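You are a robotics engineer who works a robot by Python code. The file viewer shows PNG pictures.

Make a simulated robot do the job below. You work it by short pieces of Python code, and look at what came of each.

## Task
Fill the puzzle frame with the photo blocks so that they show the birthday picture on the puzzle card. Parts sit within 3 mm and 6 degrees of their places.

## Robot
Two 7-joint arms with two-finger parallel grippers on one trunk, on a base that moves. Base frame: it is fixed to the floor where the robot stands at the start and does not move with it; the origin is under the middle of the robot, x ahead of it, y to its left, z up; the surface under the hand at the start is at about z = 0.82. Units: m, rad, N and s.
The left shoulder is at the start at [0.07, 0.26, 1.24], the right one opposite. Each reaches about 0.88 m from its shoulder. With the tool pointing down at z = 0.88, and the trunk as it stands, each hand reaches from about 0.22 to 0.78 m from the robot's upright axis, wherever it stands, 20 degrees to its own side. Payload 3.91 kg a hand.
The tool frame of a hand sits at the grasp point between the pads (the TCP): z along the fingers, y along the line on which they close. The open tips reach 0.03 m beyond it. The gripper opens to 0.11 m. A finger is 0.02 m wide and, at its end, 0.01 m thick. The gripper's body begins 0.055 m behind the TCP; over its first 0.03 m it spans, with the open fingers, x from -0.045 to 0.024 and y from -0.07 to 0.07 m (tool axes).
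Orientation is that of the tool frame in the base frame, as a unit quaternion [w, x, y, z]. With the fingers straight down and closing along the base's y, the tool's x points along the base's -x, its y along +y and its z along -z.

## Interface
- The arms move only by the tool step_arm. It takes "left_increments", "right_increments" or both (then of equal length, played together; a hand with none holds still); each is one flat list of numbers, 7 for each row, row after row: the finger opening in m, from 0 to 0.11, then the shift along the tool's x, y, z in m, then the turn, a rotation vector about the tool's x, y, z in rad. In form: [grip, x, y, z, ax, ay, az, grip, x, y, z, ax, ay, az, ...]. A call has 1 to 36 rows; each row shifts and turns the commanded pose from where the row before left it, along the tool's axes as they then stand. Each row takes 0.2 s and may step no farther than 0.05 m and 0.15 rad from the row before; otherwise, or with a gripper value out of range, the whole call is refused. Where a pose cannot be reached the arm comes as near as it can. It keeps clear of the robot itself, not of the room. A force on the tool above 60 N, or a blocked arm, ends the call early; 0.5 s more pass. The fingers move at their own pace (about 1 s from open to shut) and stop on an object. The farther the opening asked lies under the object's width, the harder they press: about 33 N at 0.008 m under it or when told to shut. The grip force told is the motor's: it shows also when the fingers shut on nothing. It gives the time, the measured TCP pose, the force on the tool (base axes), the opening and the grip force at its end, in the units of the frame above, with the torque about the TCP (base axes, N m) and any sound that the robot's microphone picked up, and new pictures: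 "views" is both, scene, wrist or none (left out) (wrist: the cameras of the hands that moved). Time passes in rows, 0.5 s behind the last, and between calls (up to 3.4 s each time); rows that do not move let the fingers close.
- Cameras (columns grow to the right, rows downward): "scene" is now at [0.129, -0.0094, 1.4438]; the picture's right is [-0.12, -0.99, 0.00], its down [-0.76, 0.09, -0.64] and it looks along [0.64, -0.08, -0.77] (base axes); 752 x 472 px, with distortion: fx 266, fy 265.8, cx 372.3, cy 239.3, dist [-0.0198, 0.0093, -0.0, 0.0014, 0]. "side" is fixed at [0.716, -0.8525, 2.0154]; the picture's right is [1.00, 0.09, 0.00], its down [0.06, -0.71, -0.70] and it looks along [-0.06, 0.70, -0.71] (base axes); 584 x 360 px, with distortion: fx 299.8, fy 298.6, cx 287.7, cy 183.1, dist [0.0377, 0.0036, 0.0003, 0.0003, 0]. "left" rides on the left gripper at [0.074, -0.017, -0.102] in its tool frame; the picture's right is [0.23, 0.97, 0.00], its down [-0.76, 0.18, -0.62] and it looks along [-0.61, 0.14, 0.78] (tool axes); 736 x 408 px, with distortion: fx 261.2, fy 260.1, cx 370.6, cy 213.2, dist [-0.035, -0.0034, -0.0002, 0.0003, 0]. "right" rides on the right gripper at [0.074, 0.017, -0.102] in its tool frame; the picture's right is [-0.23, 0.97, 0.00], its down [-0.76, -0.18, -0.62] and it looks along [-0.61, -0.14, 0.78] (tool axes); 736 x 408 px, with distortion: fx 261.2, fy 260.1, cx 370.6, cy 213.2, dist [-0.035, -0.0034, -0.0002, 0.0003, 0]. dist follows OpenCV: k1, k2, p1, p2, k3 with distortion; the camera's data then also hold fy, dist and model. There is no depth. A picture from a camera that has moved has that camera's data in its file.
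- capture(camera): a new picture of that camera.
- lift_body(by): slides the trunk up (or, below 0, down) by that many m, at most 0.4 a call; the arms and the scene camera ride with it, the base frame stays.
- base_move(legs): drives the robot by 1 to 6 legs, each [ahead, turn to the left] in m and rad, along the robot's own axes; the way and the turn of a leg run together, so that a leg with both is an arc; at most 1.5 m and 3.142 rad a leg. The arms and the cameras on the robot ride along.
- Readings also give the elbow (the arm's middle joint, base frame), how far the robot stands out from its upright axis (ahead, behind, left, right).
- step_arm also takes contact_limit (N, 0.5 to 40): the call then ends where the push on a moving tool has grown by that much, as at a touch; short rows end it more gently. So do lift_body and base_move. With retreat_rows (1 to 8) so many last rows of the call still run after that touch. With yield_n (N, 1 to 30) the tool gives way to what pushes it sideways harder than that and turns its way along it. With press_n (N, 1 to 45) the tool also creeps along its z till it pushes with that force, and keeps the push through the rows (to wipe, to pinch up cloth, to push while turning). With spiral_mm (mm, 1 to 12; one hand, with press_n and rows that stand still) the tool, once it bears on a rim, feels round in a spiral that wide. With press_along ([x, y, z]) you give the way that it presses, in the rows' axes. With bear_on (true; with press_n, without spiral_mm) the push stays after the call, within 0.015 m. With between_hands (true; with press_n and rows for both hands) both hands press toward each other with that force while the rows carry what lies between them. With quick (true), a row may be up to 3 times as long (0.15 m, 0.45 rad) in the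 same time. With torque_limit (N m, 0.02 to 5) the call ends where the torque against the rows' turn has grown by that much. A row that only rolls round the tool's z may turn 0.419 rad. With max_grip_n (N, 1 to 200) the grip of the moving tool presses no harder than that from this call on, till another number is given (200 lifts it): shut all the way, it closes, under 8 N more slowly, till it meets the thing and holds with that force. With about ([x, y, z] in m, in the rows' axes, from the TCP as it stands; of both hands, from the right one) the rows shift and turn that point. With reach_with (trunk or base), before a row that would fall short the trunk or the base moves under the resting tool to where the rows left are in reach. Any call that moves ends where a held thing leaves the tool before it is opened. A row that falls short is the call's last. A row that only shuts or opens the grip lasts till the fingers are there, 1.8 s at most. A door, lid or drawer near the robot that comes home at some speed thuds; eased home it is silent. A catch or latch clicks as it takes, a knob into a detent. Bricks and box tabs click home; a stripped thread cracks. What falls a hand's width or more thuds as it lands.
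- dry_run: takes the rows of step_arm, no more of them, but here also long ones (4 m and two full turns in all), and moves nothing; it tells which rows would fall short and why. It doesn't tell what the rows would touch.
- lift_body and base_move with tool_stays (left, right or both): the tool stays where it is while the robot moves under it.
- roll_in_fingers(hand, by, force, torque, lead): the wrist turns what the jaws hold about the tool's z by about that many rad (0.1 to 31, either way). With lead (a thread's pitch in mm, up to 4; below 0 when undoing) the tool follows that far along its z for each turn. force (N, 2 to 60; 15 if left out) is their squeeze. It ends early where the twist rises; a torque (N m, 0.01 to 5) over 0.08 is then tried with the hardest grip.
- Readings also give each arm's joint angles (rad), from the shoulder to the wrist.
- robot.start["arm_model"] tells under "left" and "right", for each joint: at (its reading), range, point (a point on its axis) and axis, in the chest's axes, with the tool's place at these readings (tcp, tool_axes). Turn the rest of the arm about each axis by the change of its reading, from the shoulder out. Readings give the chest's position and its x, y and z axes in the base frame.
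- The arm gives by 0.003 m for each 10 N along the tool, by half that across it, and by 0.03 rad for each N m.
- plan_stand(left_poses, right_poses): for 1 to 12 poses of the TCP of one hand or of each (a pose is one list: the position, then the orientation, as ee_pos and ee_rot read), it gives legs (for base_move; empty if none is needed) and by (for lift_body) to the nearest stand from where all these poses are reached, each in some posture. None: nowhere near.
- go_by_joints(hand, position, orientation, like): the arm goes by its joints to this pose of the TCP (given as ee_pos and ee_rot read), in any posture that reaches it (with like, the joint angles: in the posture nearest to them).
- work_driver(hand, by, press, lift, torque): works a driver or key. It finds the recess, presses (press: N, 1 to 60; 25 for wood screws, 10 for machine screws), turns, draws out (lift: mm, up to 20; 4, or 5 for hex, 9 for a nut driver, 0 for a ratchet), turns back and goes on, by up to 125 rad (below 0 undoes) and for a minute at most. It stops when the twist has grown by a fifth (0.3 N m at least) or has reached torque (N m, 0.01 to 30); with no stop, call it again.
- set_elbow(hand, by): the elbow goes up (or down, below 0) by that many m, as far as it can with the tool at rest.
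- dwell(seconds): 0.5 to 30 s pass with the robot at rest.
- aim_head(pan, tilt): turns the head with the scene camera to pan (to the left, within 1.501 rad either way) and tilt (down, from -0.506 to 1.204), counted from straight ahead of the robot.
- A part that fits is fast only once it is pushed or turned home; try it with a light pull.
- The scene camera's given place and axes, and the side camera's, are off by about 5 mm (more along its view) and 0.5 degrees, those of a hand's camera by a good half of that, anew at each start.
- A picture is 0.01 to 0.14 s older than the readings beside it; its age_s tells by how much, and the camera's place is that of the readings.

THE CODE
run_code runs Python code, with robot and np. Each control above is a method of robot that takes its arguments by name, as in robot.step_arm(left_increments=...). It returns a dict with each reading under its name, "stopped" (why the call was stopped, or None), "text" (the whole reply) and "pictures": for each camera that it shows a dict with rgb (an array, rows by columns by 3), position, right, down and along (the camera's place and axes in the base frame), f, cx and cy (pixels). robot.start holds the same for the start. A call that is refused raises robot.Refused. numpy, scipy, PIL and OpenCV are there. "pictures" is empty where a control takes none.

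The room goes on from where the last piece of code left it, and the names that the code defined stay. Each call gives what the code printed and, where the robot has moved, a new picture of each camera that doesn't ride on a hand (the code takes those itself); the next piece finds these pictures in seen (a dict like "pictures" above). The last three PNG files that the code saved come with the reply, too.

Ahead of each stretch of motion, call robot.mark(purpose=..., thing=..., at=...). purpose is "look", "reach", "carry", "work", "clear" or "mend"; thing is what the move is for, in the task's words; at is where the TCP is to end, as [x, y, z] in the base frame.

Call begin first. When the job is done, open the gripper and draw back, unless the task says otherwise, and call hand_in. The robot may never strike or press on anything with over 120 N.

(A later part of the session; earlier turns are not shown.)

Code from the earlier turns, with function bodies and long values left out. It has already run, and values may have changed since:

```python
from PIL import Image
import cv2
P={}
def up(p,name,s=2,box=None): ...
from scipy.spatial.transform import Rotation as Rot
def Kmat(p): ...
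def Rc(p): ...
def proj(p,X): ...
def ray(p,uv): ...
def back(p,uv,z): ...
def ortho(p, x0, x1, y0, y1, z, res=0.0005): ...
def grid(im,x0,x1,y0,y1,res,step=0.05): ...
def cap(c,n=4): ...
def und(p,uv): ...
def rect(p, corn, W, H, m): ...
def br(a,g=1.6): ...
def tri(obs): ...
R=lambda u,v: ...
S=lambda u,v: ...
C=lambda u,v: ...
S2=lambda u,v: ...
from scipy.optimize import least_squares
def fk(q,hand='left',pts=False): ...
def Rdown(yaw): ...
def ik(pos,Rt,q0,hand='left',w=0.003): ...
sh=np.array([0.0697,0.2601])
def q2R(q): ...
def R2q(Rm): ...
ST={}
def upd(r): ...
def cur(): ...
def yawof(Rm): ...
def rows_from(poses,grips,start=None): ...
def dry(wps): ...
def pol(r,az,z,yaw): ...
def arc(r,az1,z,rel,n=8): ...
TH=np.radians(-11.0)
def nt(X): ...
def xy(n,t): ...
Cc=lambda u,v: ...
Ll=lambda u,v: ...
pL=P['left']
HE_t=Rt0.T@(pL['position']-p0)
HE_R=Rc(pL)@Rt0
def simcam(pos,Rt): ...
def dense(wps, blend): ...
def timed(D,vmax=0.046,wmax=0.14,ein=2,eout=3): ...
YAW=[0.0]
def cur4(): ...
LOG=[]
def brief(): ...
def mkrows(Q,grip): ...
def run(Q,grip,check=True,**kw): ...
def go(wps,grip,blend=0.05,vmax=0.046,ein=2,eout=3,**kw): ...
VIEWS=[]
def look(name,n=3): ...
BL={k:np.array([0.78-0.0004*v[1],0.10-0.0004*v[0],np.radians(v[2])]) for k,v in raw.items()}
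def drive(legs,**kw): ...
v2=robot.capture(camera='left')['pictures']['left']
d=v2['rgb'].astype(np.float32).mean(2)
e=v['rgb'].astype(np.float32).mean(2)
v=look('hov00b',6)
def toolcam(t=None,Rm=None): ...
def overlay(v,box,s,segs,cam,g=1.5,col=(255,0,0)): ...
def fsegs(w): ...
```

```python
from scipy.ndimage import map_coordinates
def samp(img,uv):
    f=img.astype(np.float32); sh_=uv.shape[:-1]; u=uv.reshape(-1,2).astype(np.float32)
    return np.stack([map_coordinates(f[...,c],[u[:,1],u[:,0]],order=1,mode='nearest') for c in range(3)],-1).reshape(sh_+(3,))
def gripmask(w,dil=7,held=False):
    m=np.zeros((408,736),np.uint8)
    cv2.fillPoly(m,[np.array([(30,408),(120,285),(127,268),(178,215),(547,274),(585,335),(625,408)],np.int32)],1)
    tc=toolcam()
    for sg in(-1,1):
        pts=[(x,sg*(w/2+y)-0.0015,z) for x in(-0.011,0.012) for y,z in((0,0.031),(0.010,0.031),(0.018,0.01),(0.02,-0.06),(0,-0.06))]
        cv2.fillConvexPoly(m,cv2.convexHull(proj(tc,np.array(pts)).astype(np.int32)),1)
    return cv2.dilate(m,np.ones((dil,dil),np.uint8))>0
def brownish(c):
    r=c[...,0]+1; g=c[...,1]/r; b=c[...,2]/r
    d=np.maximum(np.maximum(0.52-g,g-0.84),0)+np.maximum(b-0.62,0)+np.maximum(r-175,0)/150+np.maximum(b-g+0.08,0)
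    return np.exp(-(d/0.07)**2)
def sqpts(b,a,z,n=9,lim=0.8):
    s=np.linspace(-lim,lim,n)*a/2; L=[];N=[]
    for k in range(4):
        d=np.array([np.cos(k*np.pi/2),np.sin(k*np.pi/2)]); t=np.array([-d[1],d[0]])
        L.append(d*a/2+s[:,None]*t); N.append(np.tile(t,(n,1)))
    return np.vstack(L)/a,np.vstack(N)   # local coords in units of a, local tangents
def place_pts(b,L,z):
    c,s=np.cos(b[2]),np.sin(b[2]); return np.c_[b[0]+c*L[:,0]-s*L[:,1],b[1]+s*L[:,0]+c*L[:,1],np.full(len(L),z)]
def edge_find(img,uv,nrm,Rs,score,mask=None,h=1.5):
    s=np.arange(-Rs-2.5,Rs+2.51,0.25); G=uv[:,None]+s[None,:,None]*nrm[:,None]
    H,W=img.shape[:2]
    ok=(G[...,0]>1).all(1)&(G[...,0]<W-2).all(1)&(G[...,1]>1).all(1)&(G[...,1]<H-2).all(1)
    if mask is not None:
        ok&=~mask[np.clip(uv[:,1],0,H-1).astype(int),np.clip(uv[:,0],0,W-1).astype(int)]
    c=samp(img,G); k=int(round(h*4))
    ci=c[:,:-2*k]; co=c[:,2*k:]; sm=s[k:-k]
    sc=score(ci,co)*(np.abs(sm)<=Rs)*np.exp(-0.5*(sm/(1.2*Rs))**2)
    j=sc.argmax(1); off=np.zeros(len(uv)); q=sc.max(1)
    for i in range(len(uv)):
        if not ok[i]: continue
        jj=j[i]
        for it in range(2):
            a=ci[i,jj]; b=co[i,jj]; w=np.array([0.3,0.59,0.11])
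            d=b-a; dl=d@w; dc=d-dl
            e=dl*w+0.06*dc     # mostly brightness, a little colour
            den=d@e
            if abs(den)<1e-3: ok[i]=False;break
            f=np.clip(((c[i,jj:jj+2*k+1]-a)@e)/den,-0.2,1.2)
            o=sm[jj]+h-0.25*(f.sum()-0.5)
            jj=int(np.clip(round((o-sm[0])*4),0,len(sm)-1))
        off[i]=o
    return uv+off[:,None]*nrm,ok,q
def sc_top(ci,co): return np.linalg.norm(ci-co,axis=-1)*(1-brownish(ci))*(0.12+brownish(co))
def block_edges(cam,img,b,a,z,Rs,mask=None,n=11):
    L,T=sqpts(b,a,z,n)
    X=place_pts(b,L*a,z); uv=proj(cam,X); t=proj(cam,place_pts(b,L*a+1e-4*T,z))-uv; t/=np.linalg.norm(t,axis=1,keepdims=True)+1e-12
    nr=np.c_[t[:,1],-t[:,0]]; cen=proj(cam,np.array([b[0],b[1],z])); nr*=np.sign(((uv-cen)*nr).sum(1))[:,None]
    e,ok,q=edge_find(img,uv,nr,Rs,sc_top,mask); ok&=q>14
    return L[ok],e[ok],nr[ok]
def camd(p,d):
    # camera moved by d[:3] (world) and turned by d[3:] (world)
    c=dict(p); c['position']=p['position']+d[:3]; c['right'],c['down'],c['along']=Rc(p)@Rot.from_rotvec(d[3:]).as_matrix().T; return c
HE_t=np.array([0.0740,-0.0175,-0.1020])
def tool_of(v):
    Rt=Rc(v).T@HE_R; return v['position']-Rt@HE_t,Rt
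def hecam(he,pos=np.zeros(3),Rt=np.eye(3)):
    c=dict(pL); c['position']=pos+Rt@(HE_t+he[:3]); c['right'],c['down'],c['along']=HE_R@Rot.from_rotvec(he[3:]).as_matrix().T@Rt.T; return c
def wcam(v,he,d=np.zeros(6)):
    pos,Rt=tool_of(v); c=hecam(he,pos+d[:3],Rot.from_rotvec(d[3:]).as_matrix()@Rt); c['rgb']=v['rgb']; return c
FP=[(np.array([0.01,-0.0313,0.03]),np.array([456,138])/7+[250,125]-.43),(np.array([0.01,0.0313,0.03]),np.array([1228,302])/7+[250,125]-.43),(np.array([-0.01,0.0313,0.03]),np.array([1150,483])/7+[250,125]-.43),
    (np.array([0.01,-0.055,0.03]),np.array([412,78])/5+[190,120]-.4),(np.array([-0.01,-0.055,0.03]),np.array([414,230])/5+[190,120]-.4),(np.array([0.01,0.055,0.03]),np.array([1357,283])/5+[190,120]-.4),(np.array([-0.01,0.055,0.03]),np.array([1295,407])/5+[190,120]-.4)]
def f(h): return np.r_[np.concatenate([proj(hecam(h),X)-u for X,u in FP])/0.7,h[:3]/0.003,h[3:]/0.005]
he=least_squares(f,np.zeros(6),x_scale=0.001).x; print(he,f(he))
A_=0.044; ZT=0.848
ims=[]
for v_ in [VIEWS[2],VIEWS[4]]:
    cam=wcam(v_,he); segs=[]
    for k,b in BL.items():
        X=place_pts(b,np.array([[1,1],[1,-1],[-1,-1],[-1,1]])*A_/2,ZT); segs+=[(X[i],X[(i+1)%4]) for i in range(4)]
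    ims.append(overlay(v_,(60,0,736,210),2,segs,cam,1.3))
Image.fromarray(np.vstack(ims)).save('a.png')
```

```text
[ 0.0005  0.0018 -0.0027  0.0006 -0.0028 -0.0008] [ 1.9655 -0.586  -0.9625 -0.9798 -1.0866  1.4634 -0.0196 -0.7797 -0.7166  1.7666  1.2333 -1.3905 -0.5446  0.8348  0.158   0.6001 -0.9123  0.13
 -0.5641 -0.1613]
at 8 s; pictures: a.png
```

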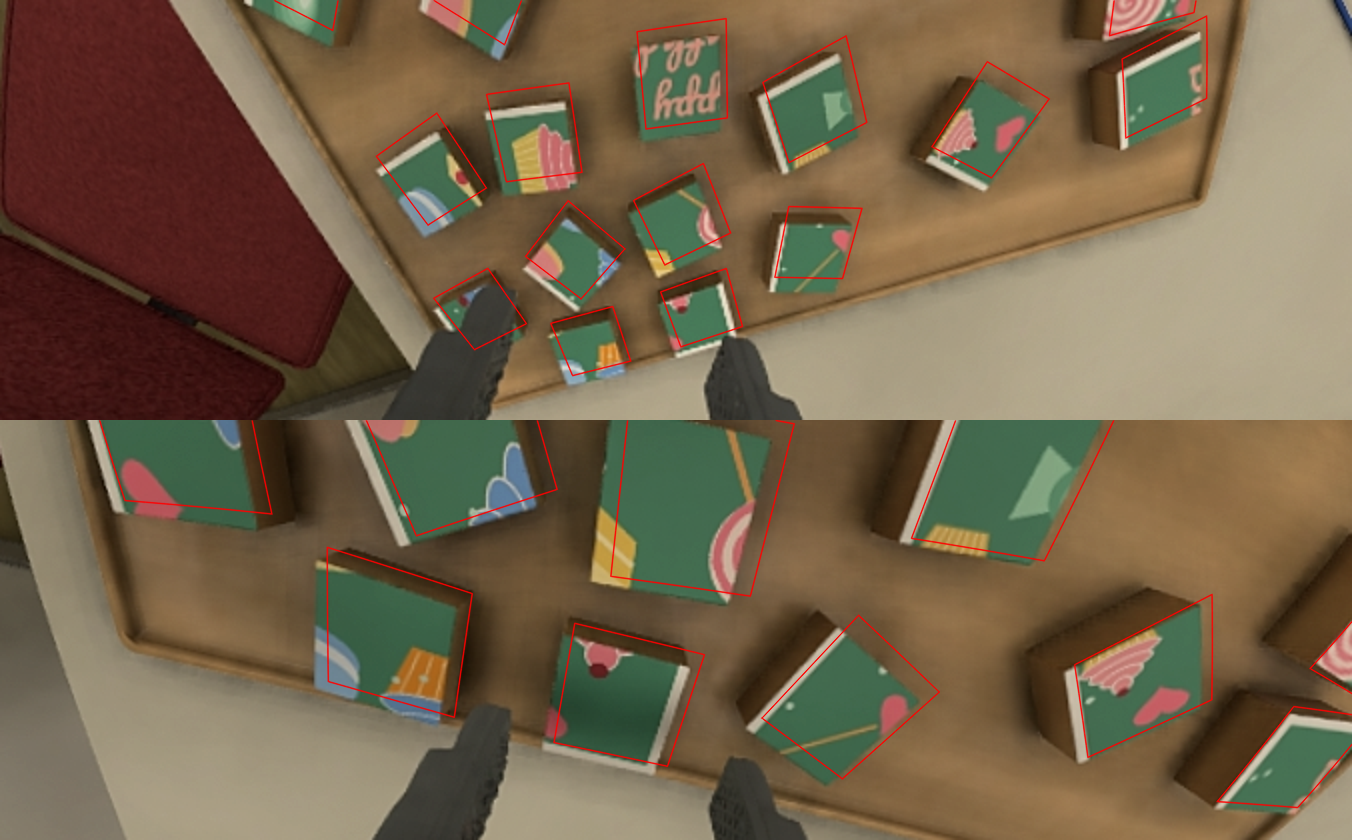

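```python
KEYS=sorted(BL)
B0={k:BL[k]+[0.005,-0.005,0] for k in KEYS}
WV=[VIEWS[0],VIEWS[1],VIEWS[2],VIEWS[4]]
OV=[P['right'],P['scene'],P['scene3']]
OD0=[np.zeros(6),np.array([0.005,-0.005,0,0,0,0]),np.array([0.005,-0.005,0,0,0,0])]
def unpack(x):
    he=x[:6]; a=x[6]; z=x[7]; i=8
    B={k:x[i+3*j:i+3*j+3] for j,k in enumerate(KEYS)}; i+=60
    wd=x[i:i+6*len(WV)].reshape(-1,6); i+=6*len(WV); od=x[i:].reshape(-1,6)
    return he,a,z,B,wd,od
def cams_of(x):
    he,a,z,B,wd,od=unpack(x)
    return [wcam(v,he,d) for v,d in zip(WV,wd)]+[camd(p,d) for p,d in zip(OV,od)]
x=np.r_[he,0.0435,0.848,np.concatenate([B0[k] for k in KEYS]),np.zeros(6*len(WV)),np.concatenate(OD0)]
masks=[gripmask(v['grip']) for v in WV]+[None]*3
def assoc(x,Rmm):
    he,a,z,B,wd,od=unpack(x); cams=cams_of(x); obs=[]
    for ci,(cam,m) in enumerate(zip(cams,masks)):
        Ls=[];E=[];N=[];I=[]
        for j,k in enumerate(KEYS):
            c=np.array([B[k][0],B[k][1],z]); u=proj(cam,c)
            if not(-40<u[0]<790 and -40<u[1]<480): continue
            pxmm=np.linalg.norm(proj(cam,c+[0,0.001,0])-u)
            L,e,n=block_edges(cam,cam['rgb'],B[k],a,z,max(1.5,Rmm*pxmm),m)
            Ls.append(L);E.append(e);N.append(n);I+=[j]*len(L)
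        obs.append((np.vstack(Ls),np.vstack(E),np.vstack(N),np.array(I)))
    return obs
def resid(x,obs,split=False):
    he,a,z,B,wd,od=unpack(x); cams=cams_of(x); Bm=np.array([B[k] for k in KEYS]); out=[]
    for cam,(L,E,N,I) in zip(cams,obs):
        b=Bm[I]; c,s=np.cos(b[:,2]),np.sin(b[:,2])
        X=np.c_[b[:,0]+a*(c*L[:,0]-s*L[:,1]),b[:,1]+a*(s*L[:,0]+c*L[:,1]),np.full(len(L),z)]
        out.append(((proj(cam,X)-E)*N).sum(1))
    if split: return out
    r=np.concatenate([o/(0.6 if i<len(WV)+1 else 1.2) for i,o in enumerate(out)])
    r=np.sign(r)*np.sqrt(np.log1p(r*r*3)/3)
    return np.r_[r,np.concatenate([proj(hecam(he),X)-u for X,u in FP])/2.0,he[:3]/0.003,he[3:]/0.005,(wd[:,:3]/0.0008).ravel(),(wd[:,3:]/0.0015).ravel(),(od[:,:3]/0.005).ravel(),(od[:,3:]/0.008).ravel()]
for Rmm in (4,2.5,1.5):
    obs=assoc(x,Rmm); s=least_squares(resid,x,args=(obs,),x_scale=0.001,max_nfev=25); x=s.x
    he_,a,z,B,wd,od=unpack(x)
    print(Rmm,'he',he_,'a %.4f z %.4f'%(a,z),[(len(o),round(float(np.median(np.abs(o))),2)) for o in resid(x,obs,True)])
print(wd,od)
cov=np.linalg.inv(s.jac.T@s.jac); print('sd',np.sqrt(np.diag(cov))[:11])
ims=[]
for cam in cams_of(x)[:4]:
    segs=[]
    for k,b in B.items():
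        X=place_pts(b,np.array([[1,1],[1,-1],[-1,-1],[-1,1]])*a/2,z); segs+=[(X[i],X[(i+1)%4]) for i in range(4)]
    ims.append(overlay(cam,(0,0,736,200),2,segs,cam,1.3))
Image.fromarray(np.vstack(ims[1:])).save('a.png')
```

```text
4 he [-0.0001  0.0028 -0.0033  0.0081  0.0034  0.0006] a 0.0437 z 0.8480 [(213, 0.25), (66, 0.22), (488, 0.13), (277, 0.18), (586, 0.14), (828, 0.26), (831, 0.25)]
2.5 he [-0.      0.0028 -0.0032  0.0079  0.0027  0.0008] a 0.0438 z 0.8477 [(233, 0.24), (120, 0.17), (475, 0.13), (288, 0.15), (597, 0.14), (829, 0.27), (831, 0.27)]
1.5 he [-0.0001  0.0028 -0.0033  0.008   0.0028  0.0007] a 0.0438 z 0.8477 [(232, 0.21), (120, 0.18), (474, 0.13), (287, 0.14), (597, 0.15), (829, 0.27), (829, 0.26)]
[[ 0.      0.0004 -0.0003  0.0001  0.0004 -0.0001]
 [-0.0002 -0.0007  0.0002 -0.0003  0.0002 -0.0002]
 [-0.0006  0.0011  0.0003 -0.0001  0.0005  0.0008]
 [ 0.0008 -0.0008 -0.0003 -0.0004 -0.0006 -0.0006]] [[-0.0021 -0.0004  0.0022 -0.0003 -0.004  -0.0004]
 [-0.0003 -0.0007  0.0015 -0.0034 -0.0009 -0.0005]
 [-0.0009 -0.0012  0.0011 -0.0022 -0.0016 -0.001 ]]
sd [0.0007 0.0005 0.0011 0.0011 0.0017 0.0016 0.0001 0.0014 0.0009 0.0008 0.0074]
at 8 s; pictures: a.png
```

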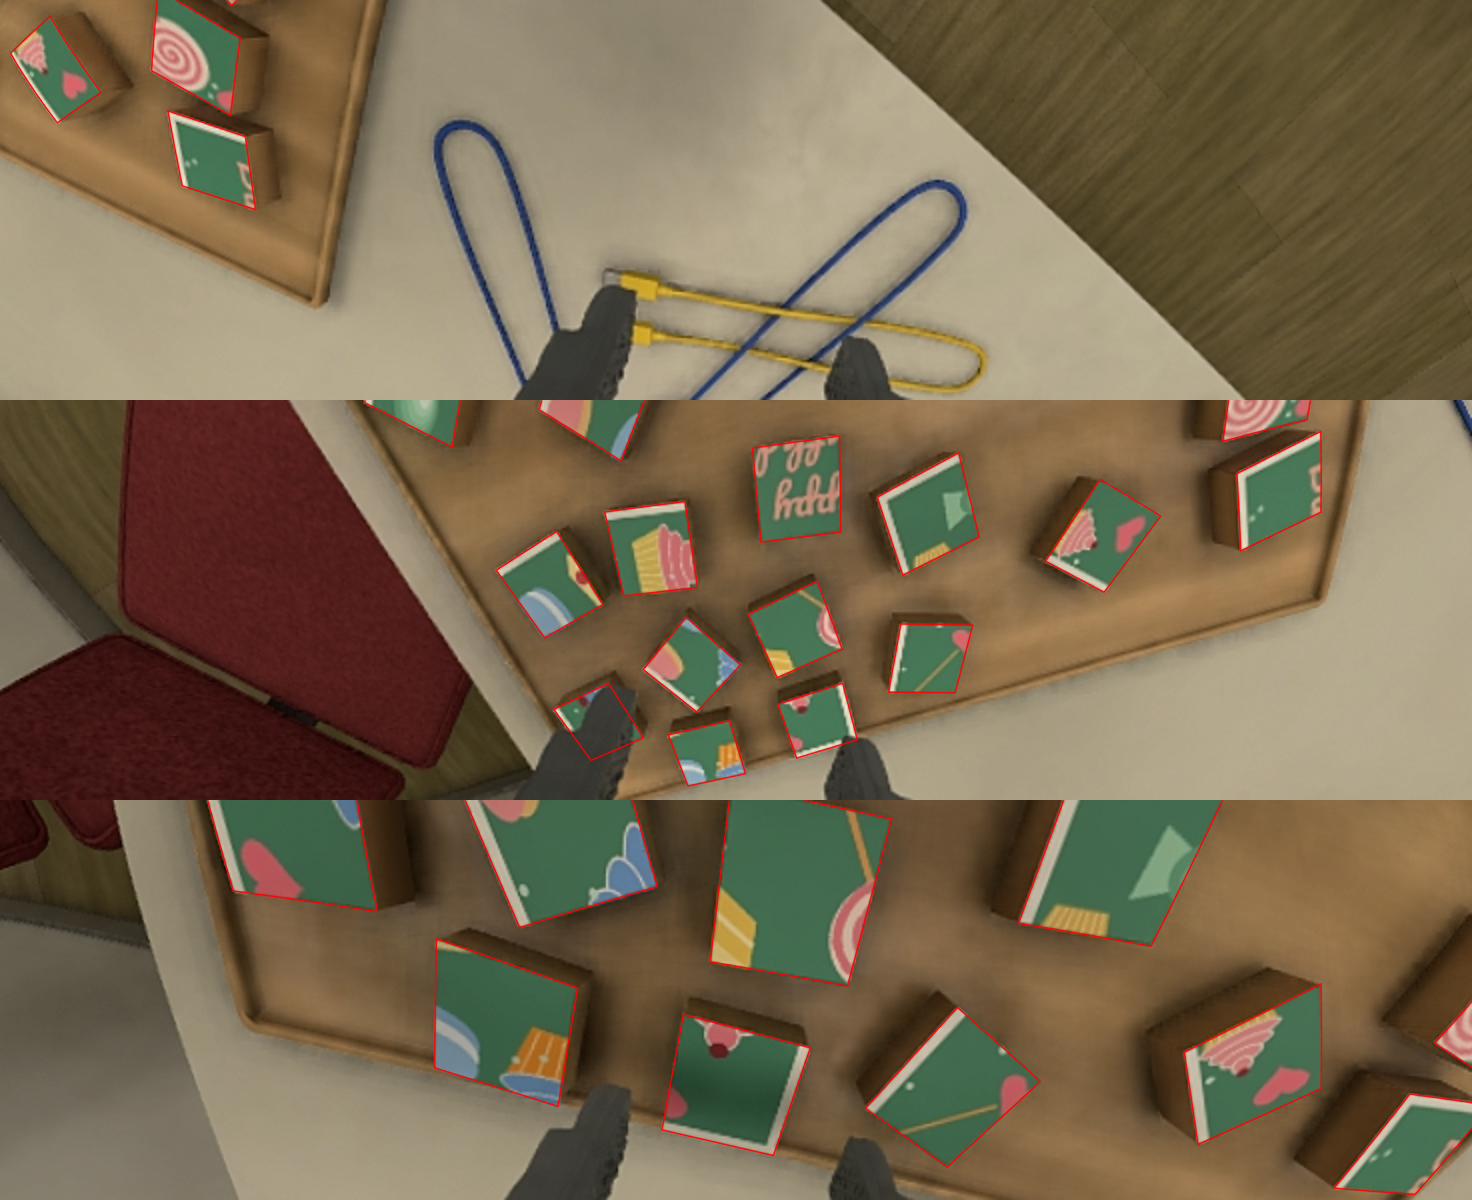

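```python
XBA=x.copy(); he,A_,ZT,B,wd,od=unpack(XBA); he=he.copy(); B={k:B[k].copy() for k in B}
cams=cams_of(XBA); cam=cams[3]
def corners(b,a=None,z=None): return place_pts(b,np.array([[1,1],[1,-1],[-1,-1],[-1,1]])*(a or A_)/2,z or ZT)
for k,uv in [('33',(1148,228)),('33',(1268,168)),('33',(1155,307)),('20',(940,192)),('20',(858,285)),('40',(1294,357)),('12',(470,130)),('00',(688,198))]:
    best=None
    for X in corners(B[k]):
        zs=np.arange(0.815,0.84,0.0002); e=np.linalg.norm(proj(cam,np.c_[np.tile(X[:2],(len(zs),1)),zs])-(np.array(uv)/2-0.25),axis=1)
        if best is None or e.min()<best[0]: best=(e.min(),zs[e.argmin()])
    print(k,'bottom z %.4f err %.1f'%(best[1],best[0]))
def polydist(Pa,Pb):
    def d(P1,P2):
        best=1e9
        for p_ in P1:
            best=min(best,-cv2.pointPolygonTest((P2*1000).astype(np.float32),(float(p_[0]*1000),float(p_[1]*1000)),True)/1000)
        return best
    den=lambda Q:np.vstack([np.linspace(Q[i],Q[(i+1)%4],6) for i in range(4)])
    return min(d(den(Pa),Pb),d(den(Pb),Pa))
OPEN=0.054
def clear(k,axis,o):
    b=B[k].copy(); b[2]+=axis*np.pi/2; best=1
    for sg in(-1,1):
        Fp=place_pts(b,np.array([[0.0105,sg*OPEN/2],[0.0105,sg*(OPEN/2+0.0105)],[-0.0105,sg*(OPEN/2+0.0105)],[-0.0105,sg*OPEN/2]]),0)[:,:2]
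        best=min(best,polydist(Fp,corners(B[o])[:,:2]))
    return best
CL={(k,ax):{o:clear(k,ax,o) for o in KEYS if o!=k and np.linalg.norm(B[k][:2]-B[o][:2])<0.1} for k in KEYS for ax in(0,1)}
for k in KEYS:
    print(k,B[k][:2],'nt',nt(B[k][:2]),'up rel n %.1f'%np.degrees(B[k][2]-TH),[{o:round(c*1000,1) for o,c in CL[k,ax].items() if c<0.008} for ax in(0,1)])
```

```text
33 bottom z 0.8258 err 1.7
33 bottom z 0.8248 err 1.0
33 bottom z 0.8182 err 2.0
20 bottom z 0.8290 err 0.1
20 bottom z 0.8278 err 1.1
40 bottom z 0.8248 err 1.5
12 bottom z 0.8242 err 2.3
00 bottom z 0.8284 err 0.1
00 [ 0.6845 -0.2903] nt [ 0.7273 -0.1543] up rel n 0.6 [{}, {'22': 2.7}]
01 [ 0.6103 -0.4195] nt [ 0.6791 -0.2954] up rel n -84.8 [{}, {}]
02 [ 0.6091 -0.343 ] nt [ 0.6634 -0.2205] up rel n -61.5 [{'12': 4.8}, {'22': 7.5}]
03 [ 0.4693 -0.305 ] nt [ 0.5188 -0.2099] up rel n -139.8 [{}, {}]
10 [ 0.542  -0.3245] nt [ 0.5939 -0.2151] up rel n 76.6 [{'02': 1.6, '03': 6.2}, {'13': 3.1}]
11 [ 0.4922 -0.0109] nt [0.4853 0.0832] up rel n 161.1 [{}, {}]
12 [ 0.6681 -0.3687] nt [ 0.7262 -0.2345] up rel n -4.9 [{}, {'02': -4.1}]
13 [ 0.5271 -0.3874] nt [ 0.5913 -0.2797] up rel n -82.9 [{}, {'10': 2.8}]
20 [ 0.6797 -0.2114] nt [ 0.7076 -0.0778] up rel n 160.5 [{}, {}]
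21 [ 0.6259 -0.0135] nt [0.617  0.1062] up rel n -2.1 [{}, {'30': 0.3, '40': -3.2}]
22 [ 0.6225 -0.2759] nt [ 0.6638 -0.1521] up rel n 6.0 [{'02': 1.9}, {'00': 3.3}]
23 [ 0.4662 -0.1001] nt [ 0.4768 -0.0093] up rel n 7.8 [{'41': 7.3}, {}]
30 [0.5644 0.0086] nt [0.5524 0.1162] up rel n 147.5 [{}, {'21': 5.3}]
31 [ 0.5574 -0.2415] nt [ 0.5932 -0.1307] up rel n -12.4 [{'43': 3.7}, {}]
32 [ 0.5434 -0.0998] nt [0.5524 0.0058] up rel n -55.7 [{}, {}]
33 [ 0.6605 -0.1043] nt [0.6683 0.0236] up rel n 49.3 [{}, {}]
40 [ 0.6834 -0.0116] nt [0.6731 0.119 ] up rel n 101.8 [{'21': -5.2}, {}]
41 [ 0.4573 -0.1754] nt [ 0.4824 -0.0849] up rel n -128.3 [{}, {}]
42 [ 0.4187 -0.3768] nt [ 0.4829 -0.29  ] up rel n 42.8 [{}, {}]
43 [ 0.6033 -0.1857] nt [ 0.6276 -0.0672] up rel n 8.5 [{}, {}]
at 8 s; pictures: none, as the robot has not moved
```

```python
EST={}
def set_est(pos,Rt): EST['p']=np.array(pos); EST['R']=np.array(Rt)
def cur(): return EST['p'].copy(),EST['R'].copy()
def meas(): return np.array(ST['left_ee_pos'],float),q2R(ST['left_ee_rot'])
def brief():
    p,Rm=meas(); y=yawof(Rm)
    print('t=%.1f'%ST['time'],'meas',p,'yaw %.2f'%np.degrees(y),'dev mm',((p-EST['p'])*1000).round(1),'F',ST['left_contact_force'],'grip',ST['left_grip_width'],ST['left_grip_force'],'q',ST['left_joint angles'],'elb',ST['left_elbow'],'chz',ST['chest position'][2],'stopped:',ST['stopped'])
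def extras(r):
    e=[l for l in r['text'].split('\n') if not any(l.startswith(k) for k in('time','left_','right_','trunk travel','robot x','stands out','chest','head pan','left joints allow'))]
    if e: print('   >>',e)
def run(Q,grip,check=True,**kw):
    Q=np.asarray(Q); rows=mkrows(Q,grip); assert len(Q)<=36,len(Q)
    if check:
        t=robot.dry_run(left_increments=rows)['text']
        if 'every row is in reach' not in t: raise RuntimeError(t)
    r=upd(robot.step_arm(left_increments=rows,**kw)); LOG.append(r['text'])
    if r['stopped'] is None: set_est(Q[-1][:3],Rdown(Q[-1][3])); YAW[0]=Q[-1][3]
    else:
        set_est(*meas()); i=np.argmin(np.linalg.norm(Q[:,:3]-cur()[0],axis=1)); YAW[0]=Q[i][3]
    extras(r); brief(); return r
def drive(legs,**kw):
    b0=np.array(ST['robot x, y, heading'])
    r=upd(robot.base_move(legs=legs,**kw)); LOG.append(r['text']); b=np.array(ST['robot x, y, heading'])
    dh=(b[2]-b0[2]+np.pi)%(2*np.pi)-np.pi; YAW[0]+=dh
    Rz=Rot.from_euler('z',dh).as_matrix()
    pe=Rz@(EST['p']-np.r_[b0[:2],0])+np.r_[b[:2],0]
    set_est(0.3*pe+0.7*meas()[0],Rz@EST['R'])
    extras(r); print('base n,t',nt(b[:2]),'heading rel n %.2f'%np.degrees(b[2]-TH),'out',ST['stands out'])
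    brief(); return r
pos,Rt=tool_of(VIEWS[4]); set_est(pos+wd[3][:3],Rot.from_rotvec(wd[3][3:]).as_matrix()@Rt); print(cur4())
GD=0.008
tg=np.r_[B['00'][:2],ZT+0.03-GD,B['00'][2]]
robot.mark(purpose='reach',thing='photo block (row 1, column 1)',at=tg[:3].tolist())
Q=timed(dense([cur4(),tg+[0,0,0.025,0],tg],0.01),vmax=0.022,ein=1,eout=2)
Q=np.vstack([Q,Q[-1],Q[-1]]); g=np.full(len(Q),0.055); g[-1]=0.0
r=run(Q,g,max_grip_n=20)
v=look('grip00',4); up(br(v,1.3),'a.png',2)
```

```text
[ 0.6825 -0.288   0.919  -0.1564]
t=10.7 meas [ 0.683  -0.288   0.8708] yaw -10.21 dev mm [-1.5  2.3  1.1] F [0.2, 0.3, -0.6] grip 0.0432 17.4 q [1.517, 0.445, -2.028, 0.857, -1.169, 0.267, 2.787] elb [0.575, -0.0906, 1.2146] chz 1.2482 stopped: None
at 11 s; pictures: scene, side, a.png
```

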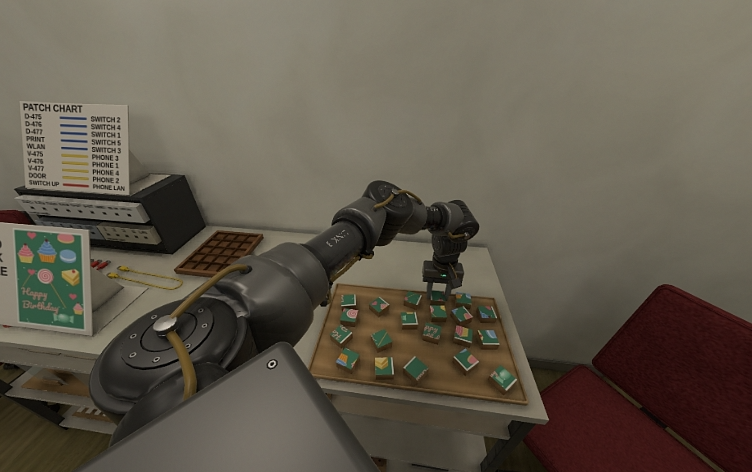

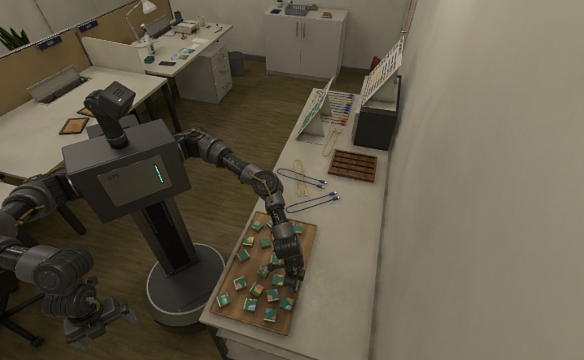

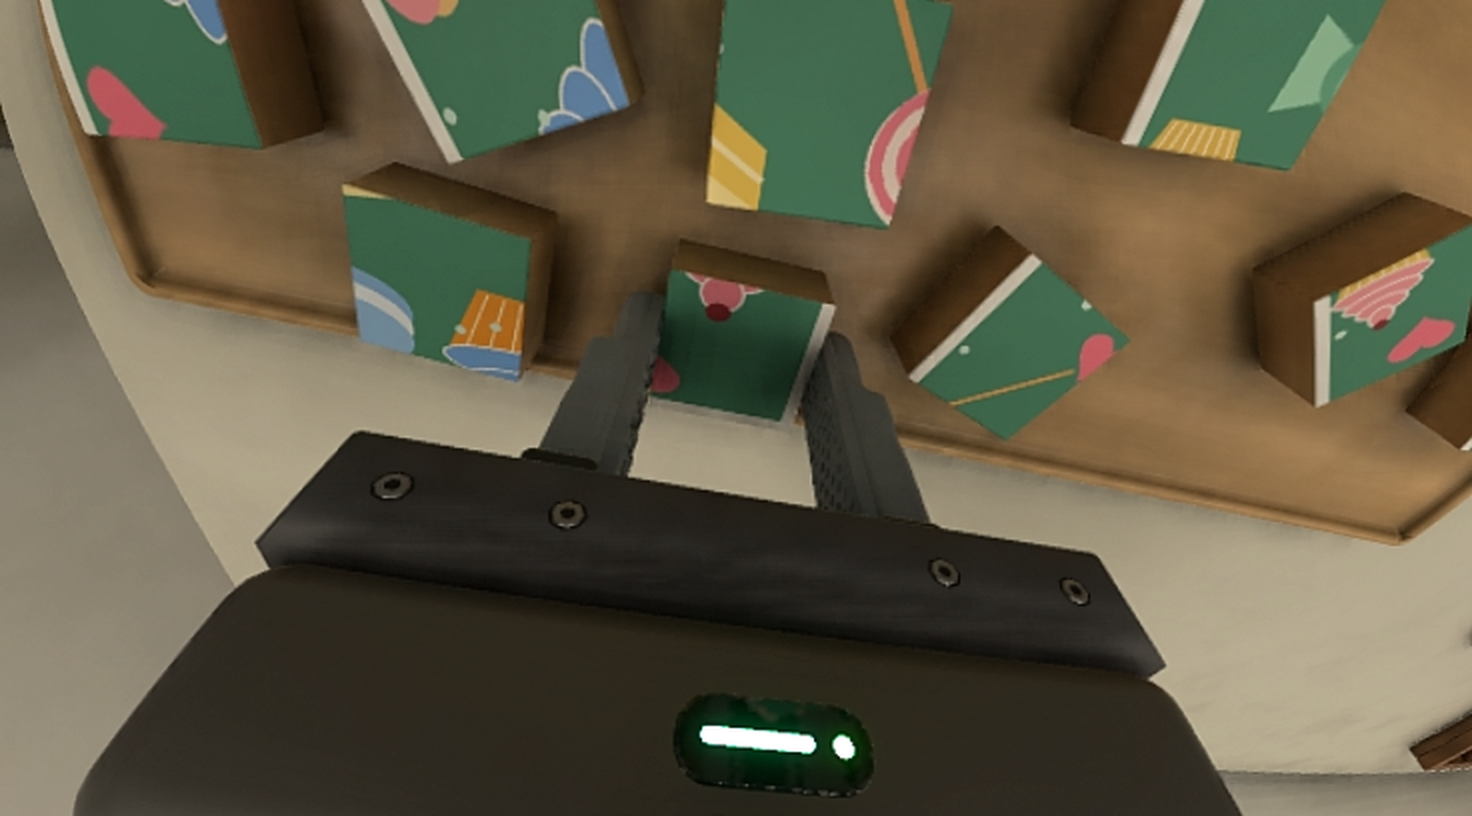

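```python
def rob(r): return np.sign(r)*np.sqrt(np.log1p(r*r*3)/3)
def localize(v,keys,free=(),R0=(3,1.5,1.0),sp=0.0012,sr=0.002):
    m=gripmask(v['grip']); keys=list(keys); free=[k for k in free if k in keys]
    x=np.zeros(6+3*len(free))
    def Bs(x):
        D={k:B[k] for k in keys}
        for i,k in enumerate(free): D[k]=B[k]+x[6+3*i:9+3*i]
        return D
    for Rmm in R0:
        cam=wcam(v,he,x[:6]); D=Bs(x); ob={}
        for k in keys:
            c=np.r_[D[k][:2],ZT]; u=proj(cam,c)
            if not(-80<u[0]<816 and -80<u[1]<330): continue
            pxmm=np.linalg.norm(proj(cam,c+[0,0.001,0])-u)
            o=block_edges(cam,v['rgb'],D[k],A_,ZT,float(np.clip(Rmm*pxmm,1.5,8)),m,n=15 if k in free else 9)
            if len(o[0]): ob[k]=o
        def f(x,raw=False):
            cam=wcam(v,he,x[:6]); D=Bs(x)
            r=np.concatenate([((proj(cam,place_pts(D[k],L*A_,ZT))-E)*N).sum(1) for k,(L,E,N) in ob.items()])
            if raw: return r
            return np.r_[rob(r/0.7),x[:3]/sp,x[3:6]/sr,(x[6:].reshape(-1,3)/[0.003,0.003,0.06]).ravel()]
        x=least_squares(f,x,x_scale=0.001).x
    pos,Rt=tool_of(v); r=f(x,True)
    return dict(p=pos+x[:3],R=Rot.from_rotvec(x[3:6]).as_matrix()@Rt,B=Bs(x),d=x,n=len(r),med=float(np.median(np.abs(r))),cam=wcam(v,he,x[:6]),ob=ob)
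L_=localize(v,KEYS,['00'])
print(L_['p'],np.degrees(yawof(L_['R'])),L_['R'][:,2],L_['d'],L_['n'],L_['med'],'camera-derived',tool_of(v)[0])
print('block in tool',L_['R'].T@(np.r_[L_['B']['00'][:2],ZT]-L_['p']),np.degrees(L_['B']['00'][2]-yawof(L_['R'])))
def bsegs(b,z0,z1,a=None):
    T=corners(b,a,z1); U=corners(b,a,z0)
    return [(T[i],T[(i+1)%4]) for i in range(4)]+[(U[i],U[(i+1)%4]) for i in range(4)]+[(T[i],U[i]) for i in range(4)]
segs=sum([bsegs(L_['B'][k],ZT-0.020,ZT) for k in('00','20','12','33','43','01')],[])
Image.fromarray(overlay(v,(150,60,620,240),4,segs,L_['cam'],1.7)).save('a.png')
Image.fromarray(overlay(v,(290,105,460,245),8,[],L_['cam'],2.2)).save('b.png')
```

```text
[ 0.6839 -0.2906  0.869 ] -10.211737721252574 [-0.0008  0.0035 -1.    ] [ 0.001  -0.0012 -0.0003  0.0002 -0.0004  0.0001 -0.0003 -0.0001  0.0074] 177 0.1965531106043283 camera-derived [ 0.6829 -0.2894  0.8693]
block in tool [-0.0002  0.0002  0.0213] 0.2526931187519535
at 11 s; pictures: a.png, b.png
```

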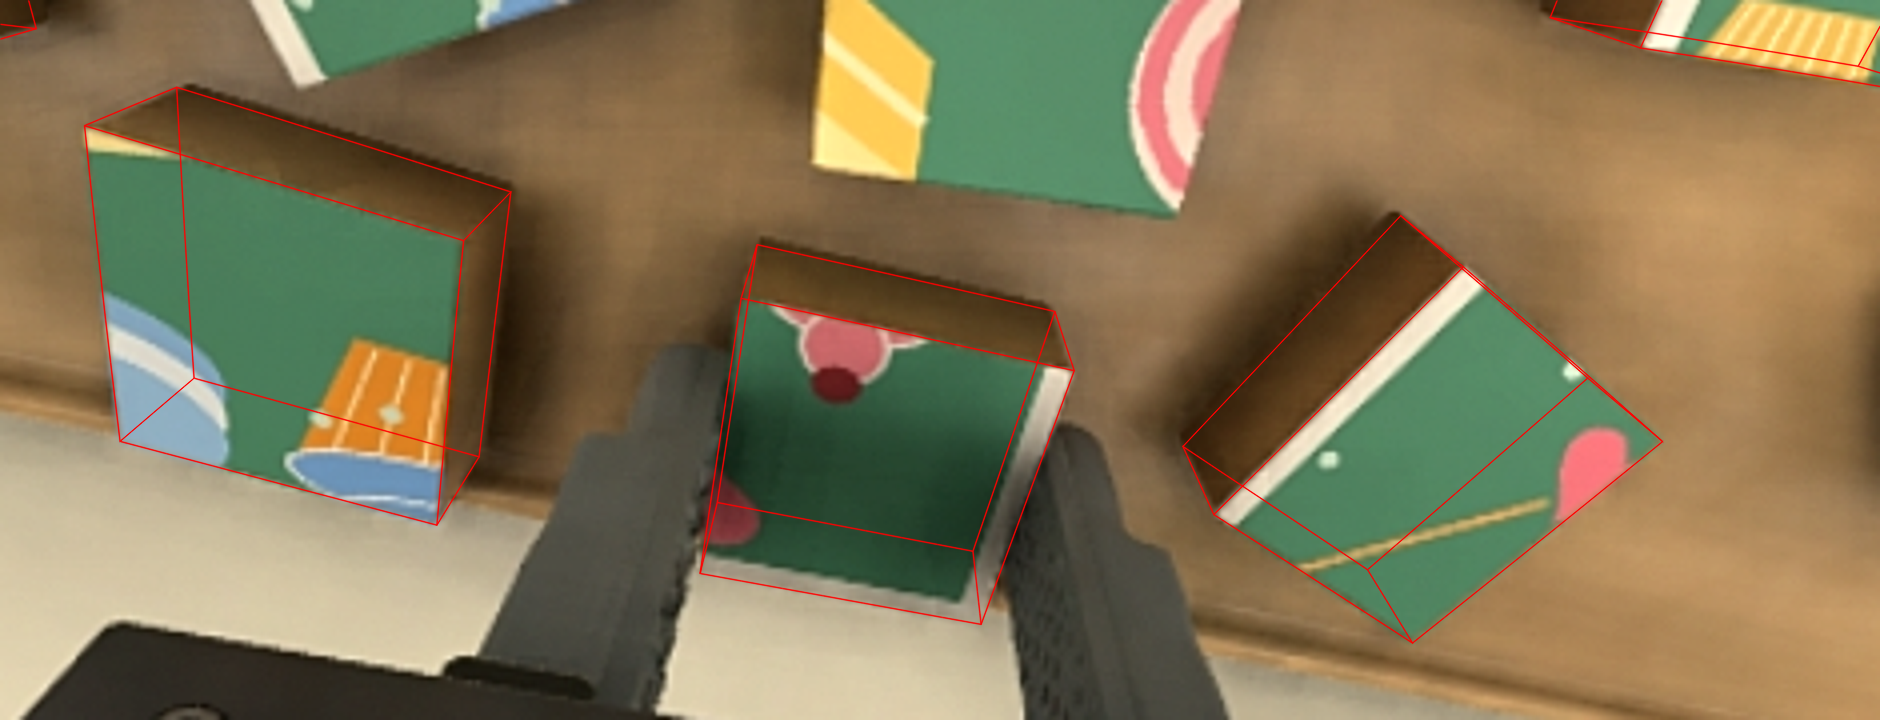

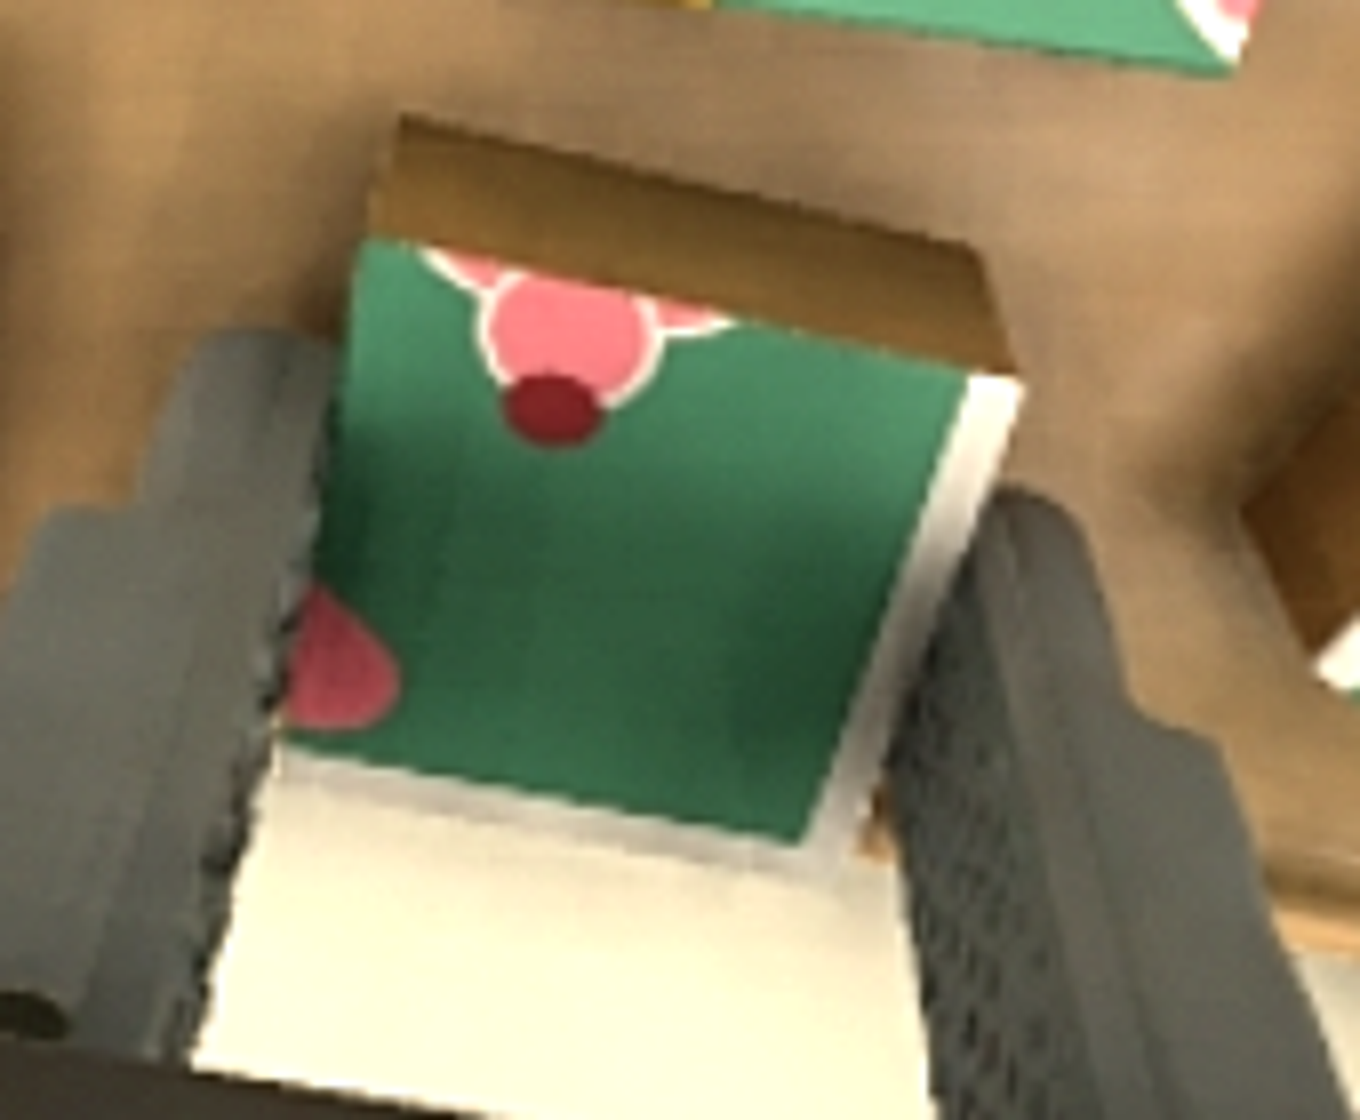

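```python
set_est(L_['p'],L_['R']); HELD={'00':L_}
def base(): return np.array(ST['robot x, y, heading'],float)
def shoulder(b=None):
    b=base() if b is None else b; c,s=np.cos(b[2]),np.sin(b[2]); return b[:2]+np.array([c*sh[0]-s*sh[1],s*sh[0]+c*sh[1]])
def polw(r,az,z,yaw):
    b=base(); a=b[2]+np.radians(az); s=shoulder(); return np.array([s[0]+r*np.cos(a),s[1]+r*np.sin(a),z,b[2]+np.radians(yaw)])
def topol(X):
    d=np.asarray(X)[:2]-shoulder(); return np.linalg.norm(d),np.degrees((np.arctan2(d[1],d[0])-base()[2]+np.pi)%(2*np.pi)-np.pi)
c=cur4(); print(topol(c),np.degrees(c[3]-base()[2]))
cell00=xy(0.962,0.74)
robot.mark(purpose='carry',thing='photo block (row 1, column 1)',at=[cell00[0],cell00[1],0.875])
W=[c+[0,0,0.06,0],polw(0.56,25,0.96,50),polw(0.53,50,0.98,68),polw(0.505,74,0.98,84)]
go(W,0.0,blend=[0.03,0.1,0.1])
print(ST['stands out'])
v=look('carry0',2); up(br(v,1.3),'a.png',2)
```

```text
(np.float64(0.5890126851065004), np.float64(10.257661835321606)) 42.32849209224394
Traceback (most recent call last):
  File "code23", line 14, in <module>
    go(W,0.0,blend=[0.03,0.1,0.1])
    ~~^^^^^^^^^^^^^^^^^^^^^^^^^^^^
  File "code13", line 46, in go
    return run(Q,grip,**kw)
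  File "code21", line 16, in run
    if 'every row is in reach' not in t: raise RuntimeError(t)
                                         ^^^^^^^^^^^^^^^^^^^^^
RuntimeError: left hand would fall short: row 13, 14, 15, 16, 17 (row 13: joint 3, 5 at its end (1 is at the shoulder); short by 0.043 m and 0.052 rad; another posture of the arm reaches the last pose; with reach_with the robot looks for a place from which the rows are in reach)
at 11 s; pictures: scene, side
```

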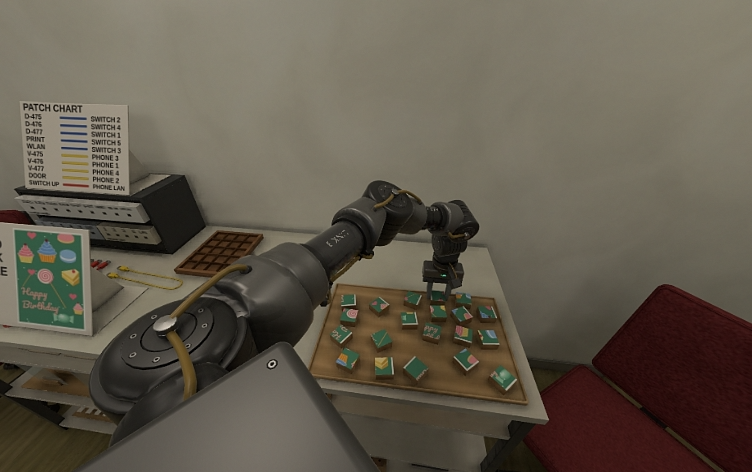

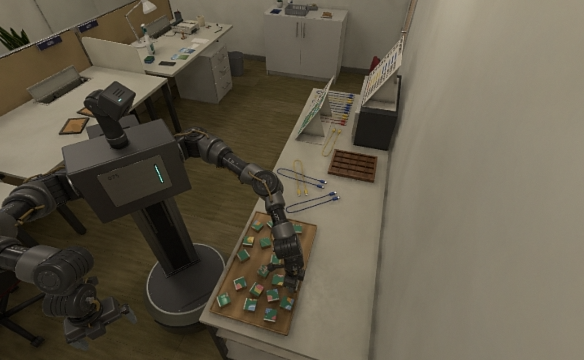

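```python
def dryQ(Q,g=0.0):
    Q=np.asarray(Q)
    if len(Q)>36: Q=Q[np.unique(np.round(np.linspace(0,len(Q)-1,36)).astype(int))]
    return robot.dry_run(left_increments=mkrows(Q,g))['text']
for z,r_,az,yw in [(0.96,0.53,74,84),(0.94,0.505,74,84),(0.94,0.53,74,84),(0.93,0.52,70,80),(0.96,0.52,60,75),(0.98,0.52,55,70)]:
    W=[c+[0,0,0.06,0],polw(0.56,25,min(z,0.95),50),polw(0.54,45,z,64),polw(r_,az,z,yw)]
    Q=timed(dense([c]+W,[0.03,0.1,0.1]))
    W2=W+[polw(0.58,90,0.92,90),polw(0.607,100,0.90,90),polw(0.607,100,0.87,90)]
    Q2=timed(dense([c]+W2,[0.03,0.1,0.1,0.01,0.05,0.01]))
    print(z,r_,az,len(Q),dryQ(Q)[:150],'|',dryQ(Q2)[:150])
```

```text
0.96 0.53 74 17 left hand would fall short: row 13, 14, 15, 16, 17 (row 13: joint 3, 5 at its end (1 is at the shoulder); short by 0.018 m and 0.017 rad; another post | left hand would fall short: row 13, 14, 15, 16, 17, 18, 19, 20, 21, 22 (row 13: joint 3, 5 at its end (1 is at the shoulder); short by 0.009 m and 0.0
0.94 0.505 74 17 every row is in reach | every row is in reach
0.94 0.53 74 17 every row is in reach | every row is in reach
0.93 0.52 70 16 every row is in reach | every row is in reach
0.96 0.52 60 15 every row is in reach | left hand would fall short: row 13, 14, 15, 16, 17, 18, 19, 20, 21, 22 (row 13: joint 3, 5 at its end (1 is at the shoulder); short by 0.006 m and 0.0
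0.98 0.52 55 14 every row is in reach | left hand would fall short: row 13, 14, 15, 16, 17, 18, 19, 20, 21, 22 (row 13: joint 3, 5 at its end (1 is at the shoulder); short by 0.024 m and 0.0
at 11 s; pictures: scene, side
```

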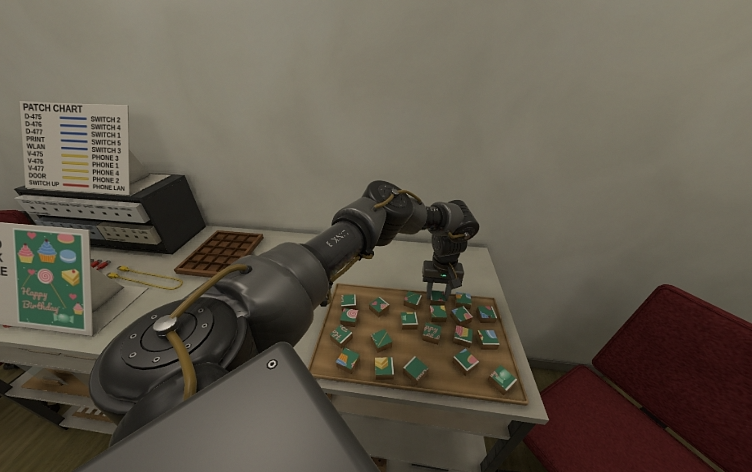

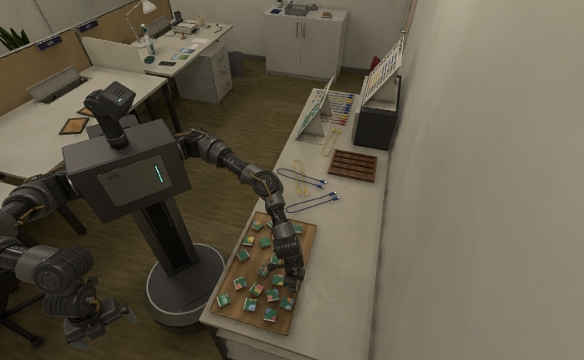

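```python
c2=cams[2]; cs=cams[5]
for a,b in [((200,615),(1520,465)),((293,310),(1425,730)),((402,378),(1325,635))]:
    X,e=tri([(c2,np.array(a)/2),(cs,np.array(b)/2.3)]); print(X,e,nt(X),np.linalg.norm(X[:2]))
print('wall', nt(back(cams[2],np.array([[1100,524],[1300,477],[1460,442]])/2,0.82)), nt(back(cams[0],np.array([[20,445],[200,497]])/2,0.82)),nt(back(cams[4],np.array([[1250,518],[1450,510],[600,528]])/2,0.82)))
X=tri([(cams[4],R(88,1128)[1]),(cams[3],np.array([1353,706])/2),(cams[5],C(579,388)[1])]);print(X,nt(X[0]))
print(nt(back(cams[4],[R(840,122)[1],R(88,1128)[1]],0.82)),nt(back(cams[4],[R(945,170)[1],R(155,1185)[1],R(888,1155)[1]],0.84)))
```

```text
[ 0.6446 -0.9963  0.883 ] [0.4, 0.3] [ 0.8228 -0.855 ] 1.1866615300193288
[ 0.4572 -1.0791  0.4031] [1.1, 1.0] [ 0.6547 -0.9721] 1.1719835012595003
[ 0.629  -0.9546  0.4755] [0.4, 0.4] [ 0.7996 -0.8171] 1.1432217817297279
wall [[1.0544 0.061 ]
 [1.0511 0.2473]
 [1.0594 0.4029]] [[ 1.0513 -0.2294]
 [ 1.0447 -0.0411]] [[ 1.0743  0.5563]
 [ 1.081   0.8693]
 [ 1.055  -0.283 ]]
(array([1.0876, 0.3644, 0.8145]), [1.1, 0.3, 0.7]) [0.9981 0.5653]
[[0.7372 0.5589]
 [0.9963 0.5604]] [[0.7373 0.5609]
 [0.9959 0.561 ]
 [0.9984 0.771 ]]
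at 11 s; pictures: none, as the robot has not moved
```

```python
robot.mark(purpose='carry',thing='photo block (row 1, column 1)',at=[cell00[0],cell00[1],0.875])
W=[c+[0,0,0.06,0],polw(0.56,25,0.935,50),polw(0.54,45,0.935,64),polw(0.52,74,0.935,84)]
go(W,0.0,blend=[0.03,0.1,0.1])
v=look('carry0',2); up(br(v,1.3),'a.png',2)
def arc_legs(n1,t1,h1):
    b=base(); p=nt(b[:2]); h0=b[2]-TH; d=np.array([n1,t1])-p; L=np.linalg.norm(d); a=np.arctan2(d[1],d[0]); sg=1
    if np.cos(a-h1)<0: a-=np.pi; sg=-1
    half=(h1-a+np.pi)%(2*np.pi)-np.pi; hs=h1-2*half
    return [[0.0,float((hs-h0+np.pi)%(2*np.pi)-np.pi)],[float(sg*L*(half/np.sin(half) if abs(half)>1e-6 else 1)),float(2*half)]]
legs=arc_legs(0.105,0.70,-np.pi/2); print(legs,ST['stands out'])
```

```text
t=15.2 meas [0.7349 0.2972 0.9374] yaw 31.10 dev mm [2.8 1.3 2.4] F [0.1, 0.1, -0.3] grip 0.0432 17.8 q [1.63, 1.794, -1.763, 1.356, -1.436, 0.017, 2.594] elb [0.5159, 0.369, 1.2355] chz 1.2433 stopped: None
[[0.0, -1.148086787740444], [-0.7081214503579043, 0.3023042432261711]] [0.652, 0.284, 0.816, 0.428]
at 15 s; pictures: scene, side, a.png
```

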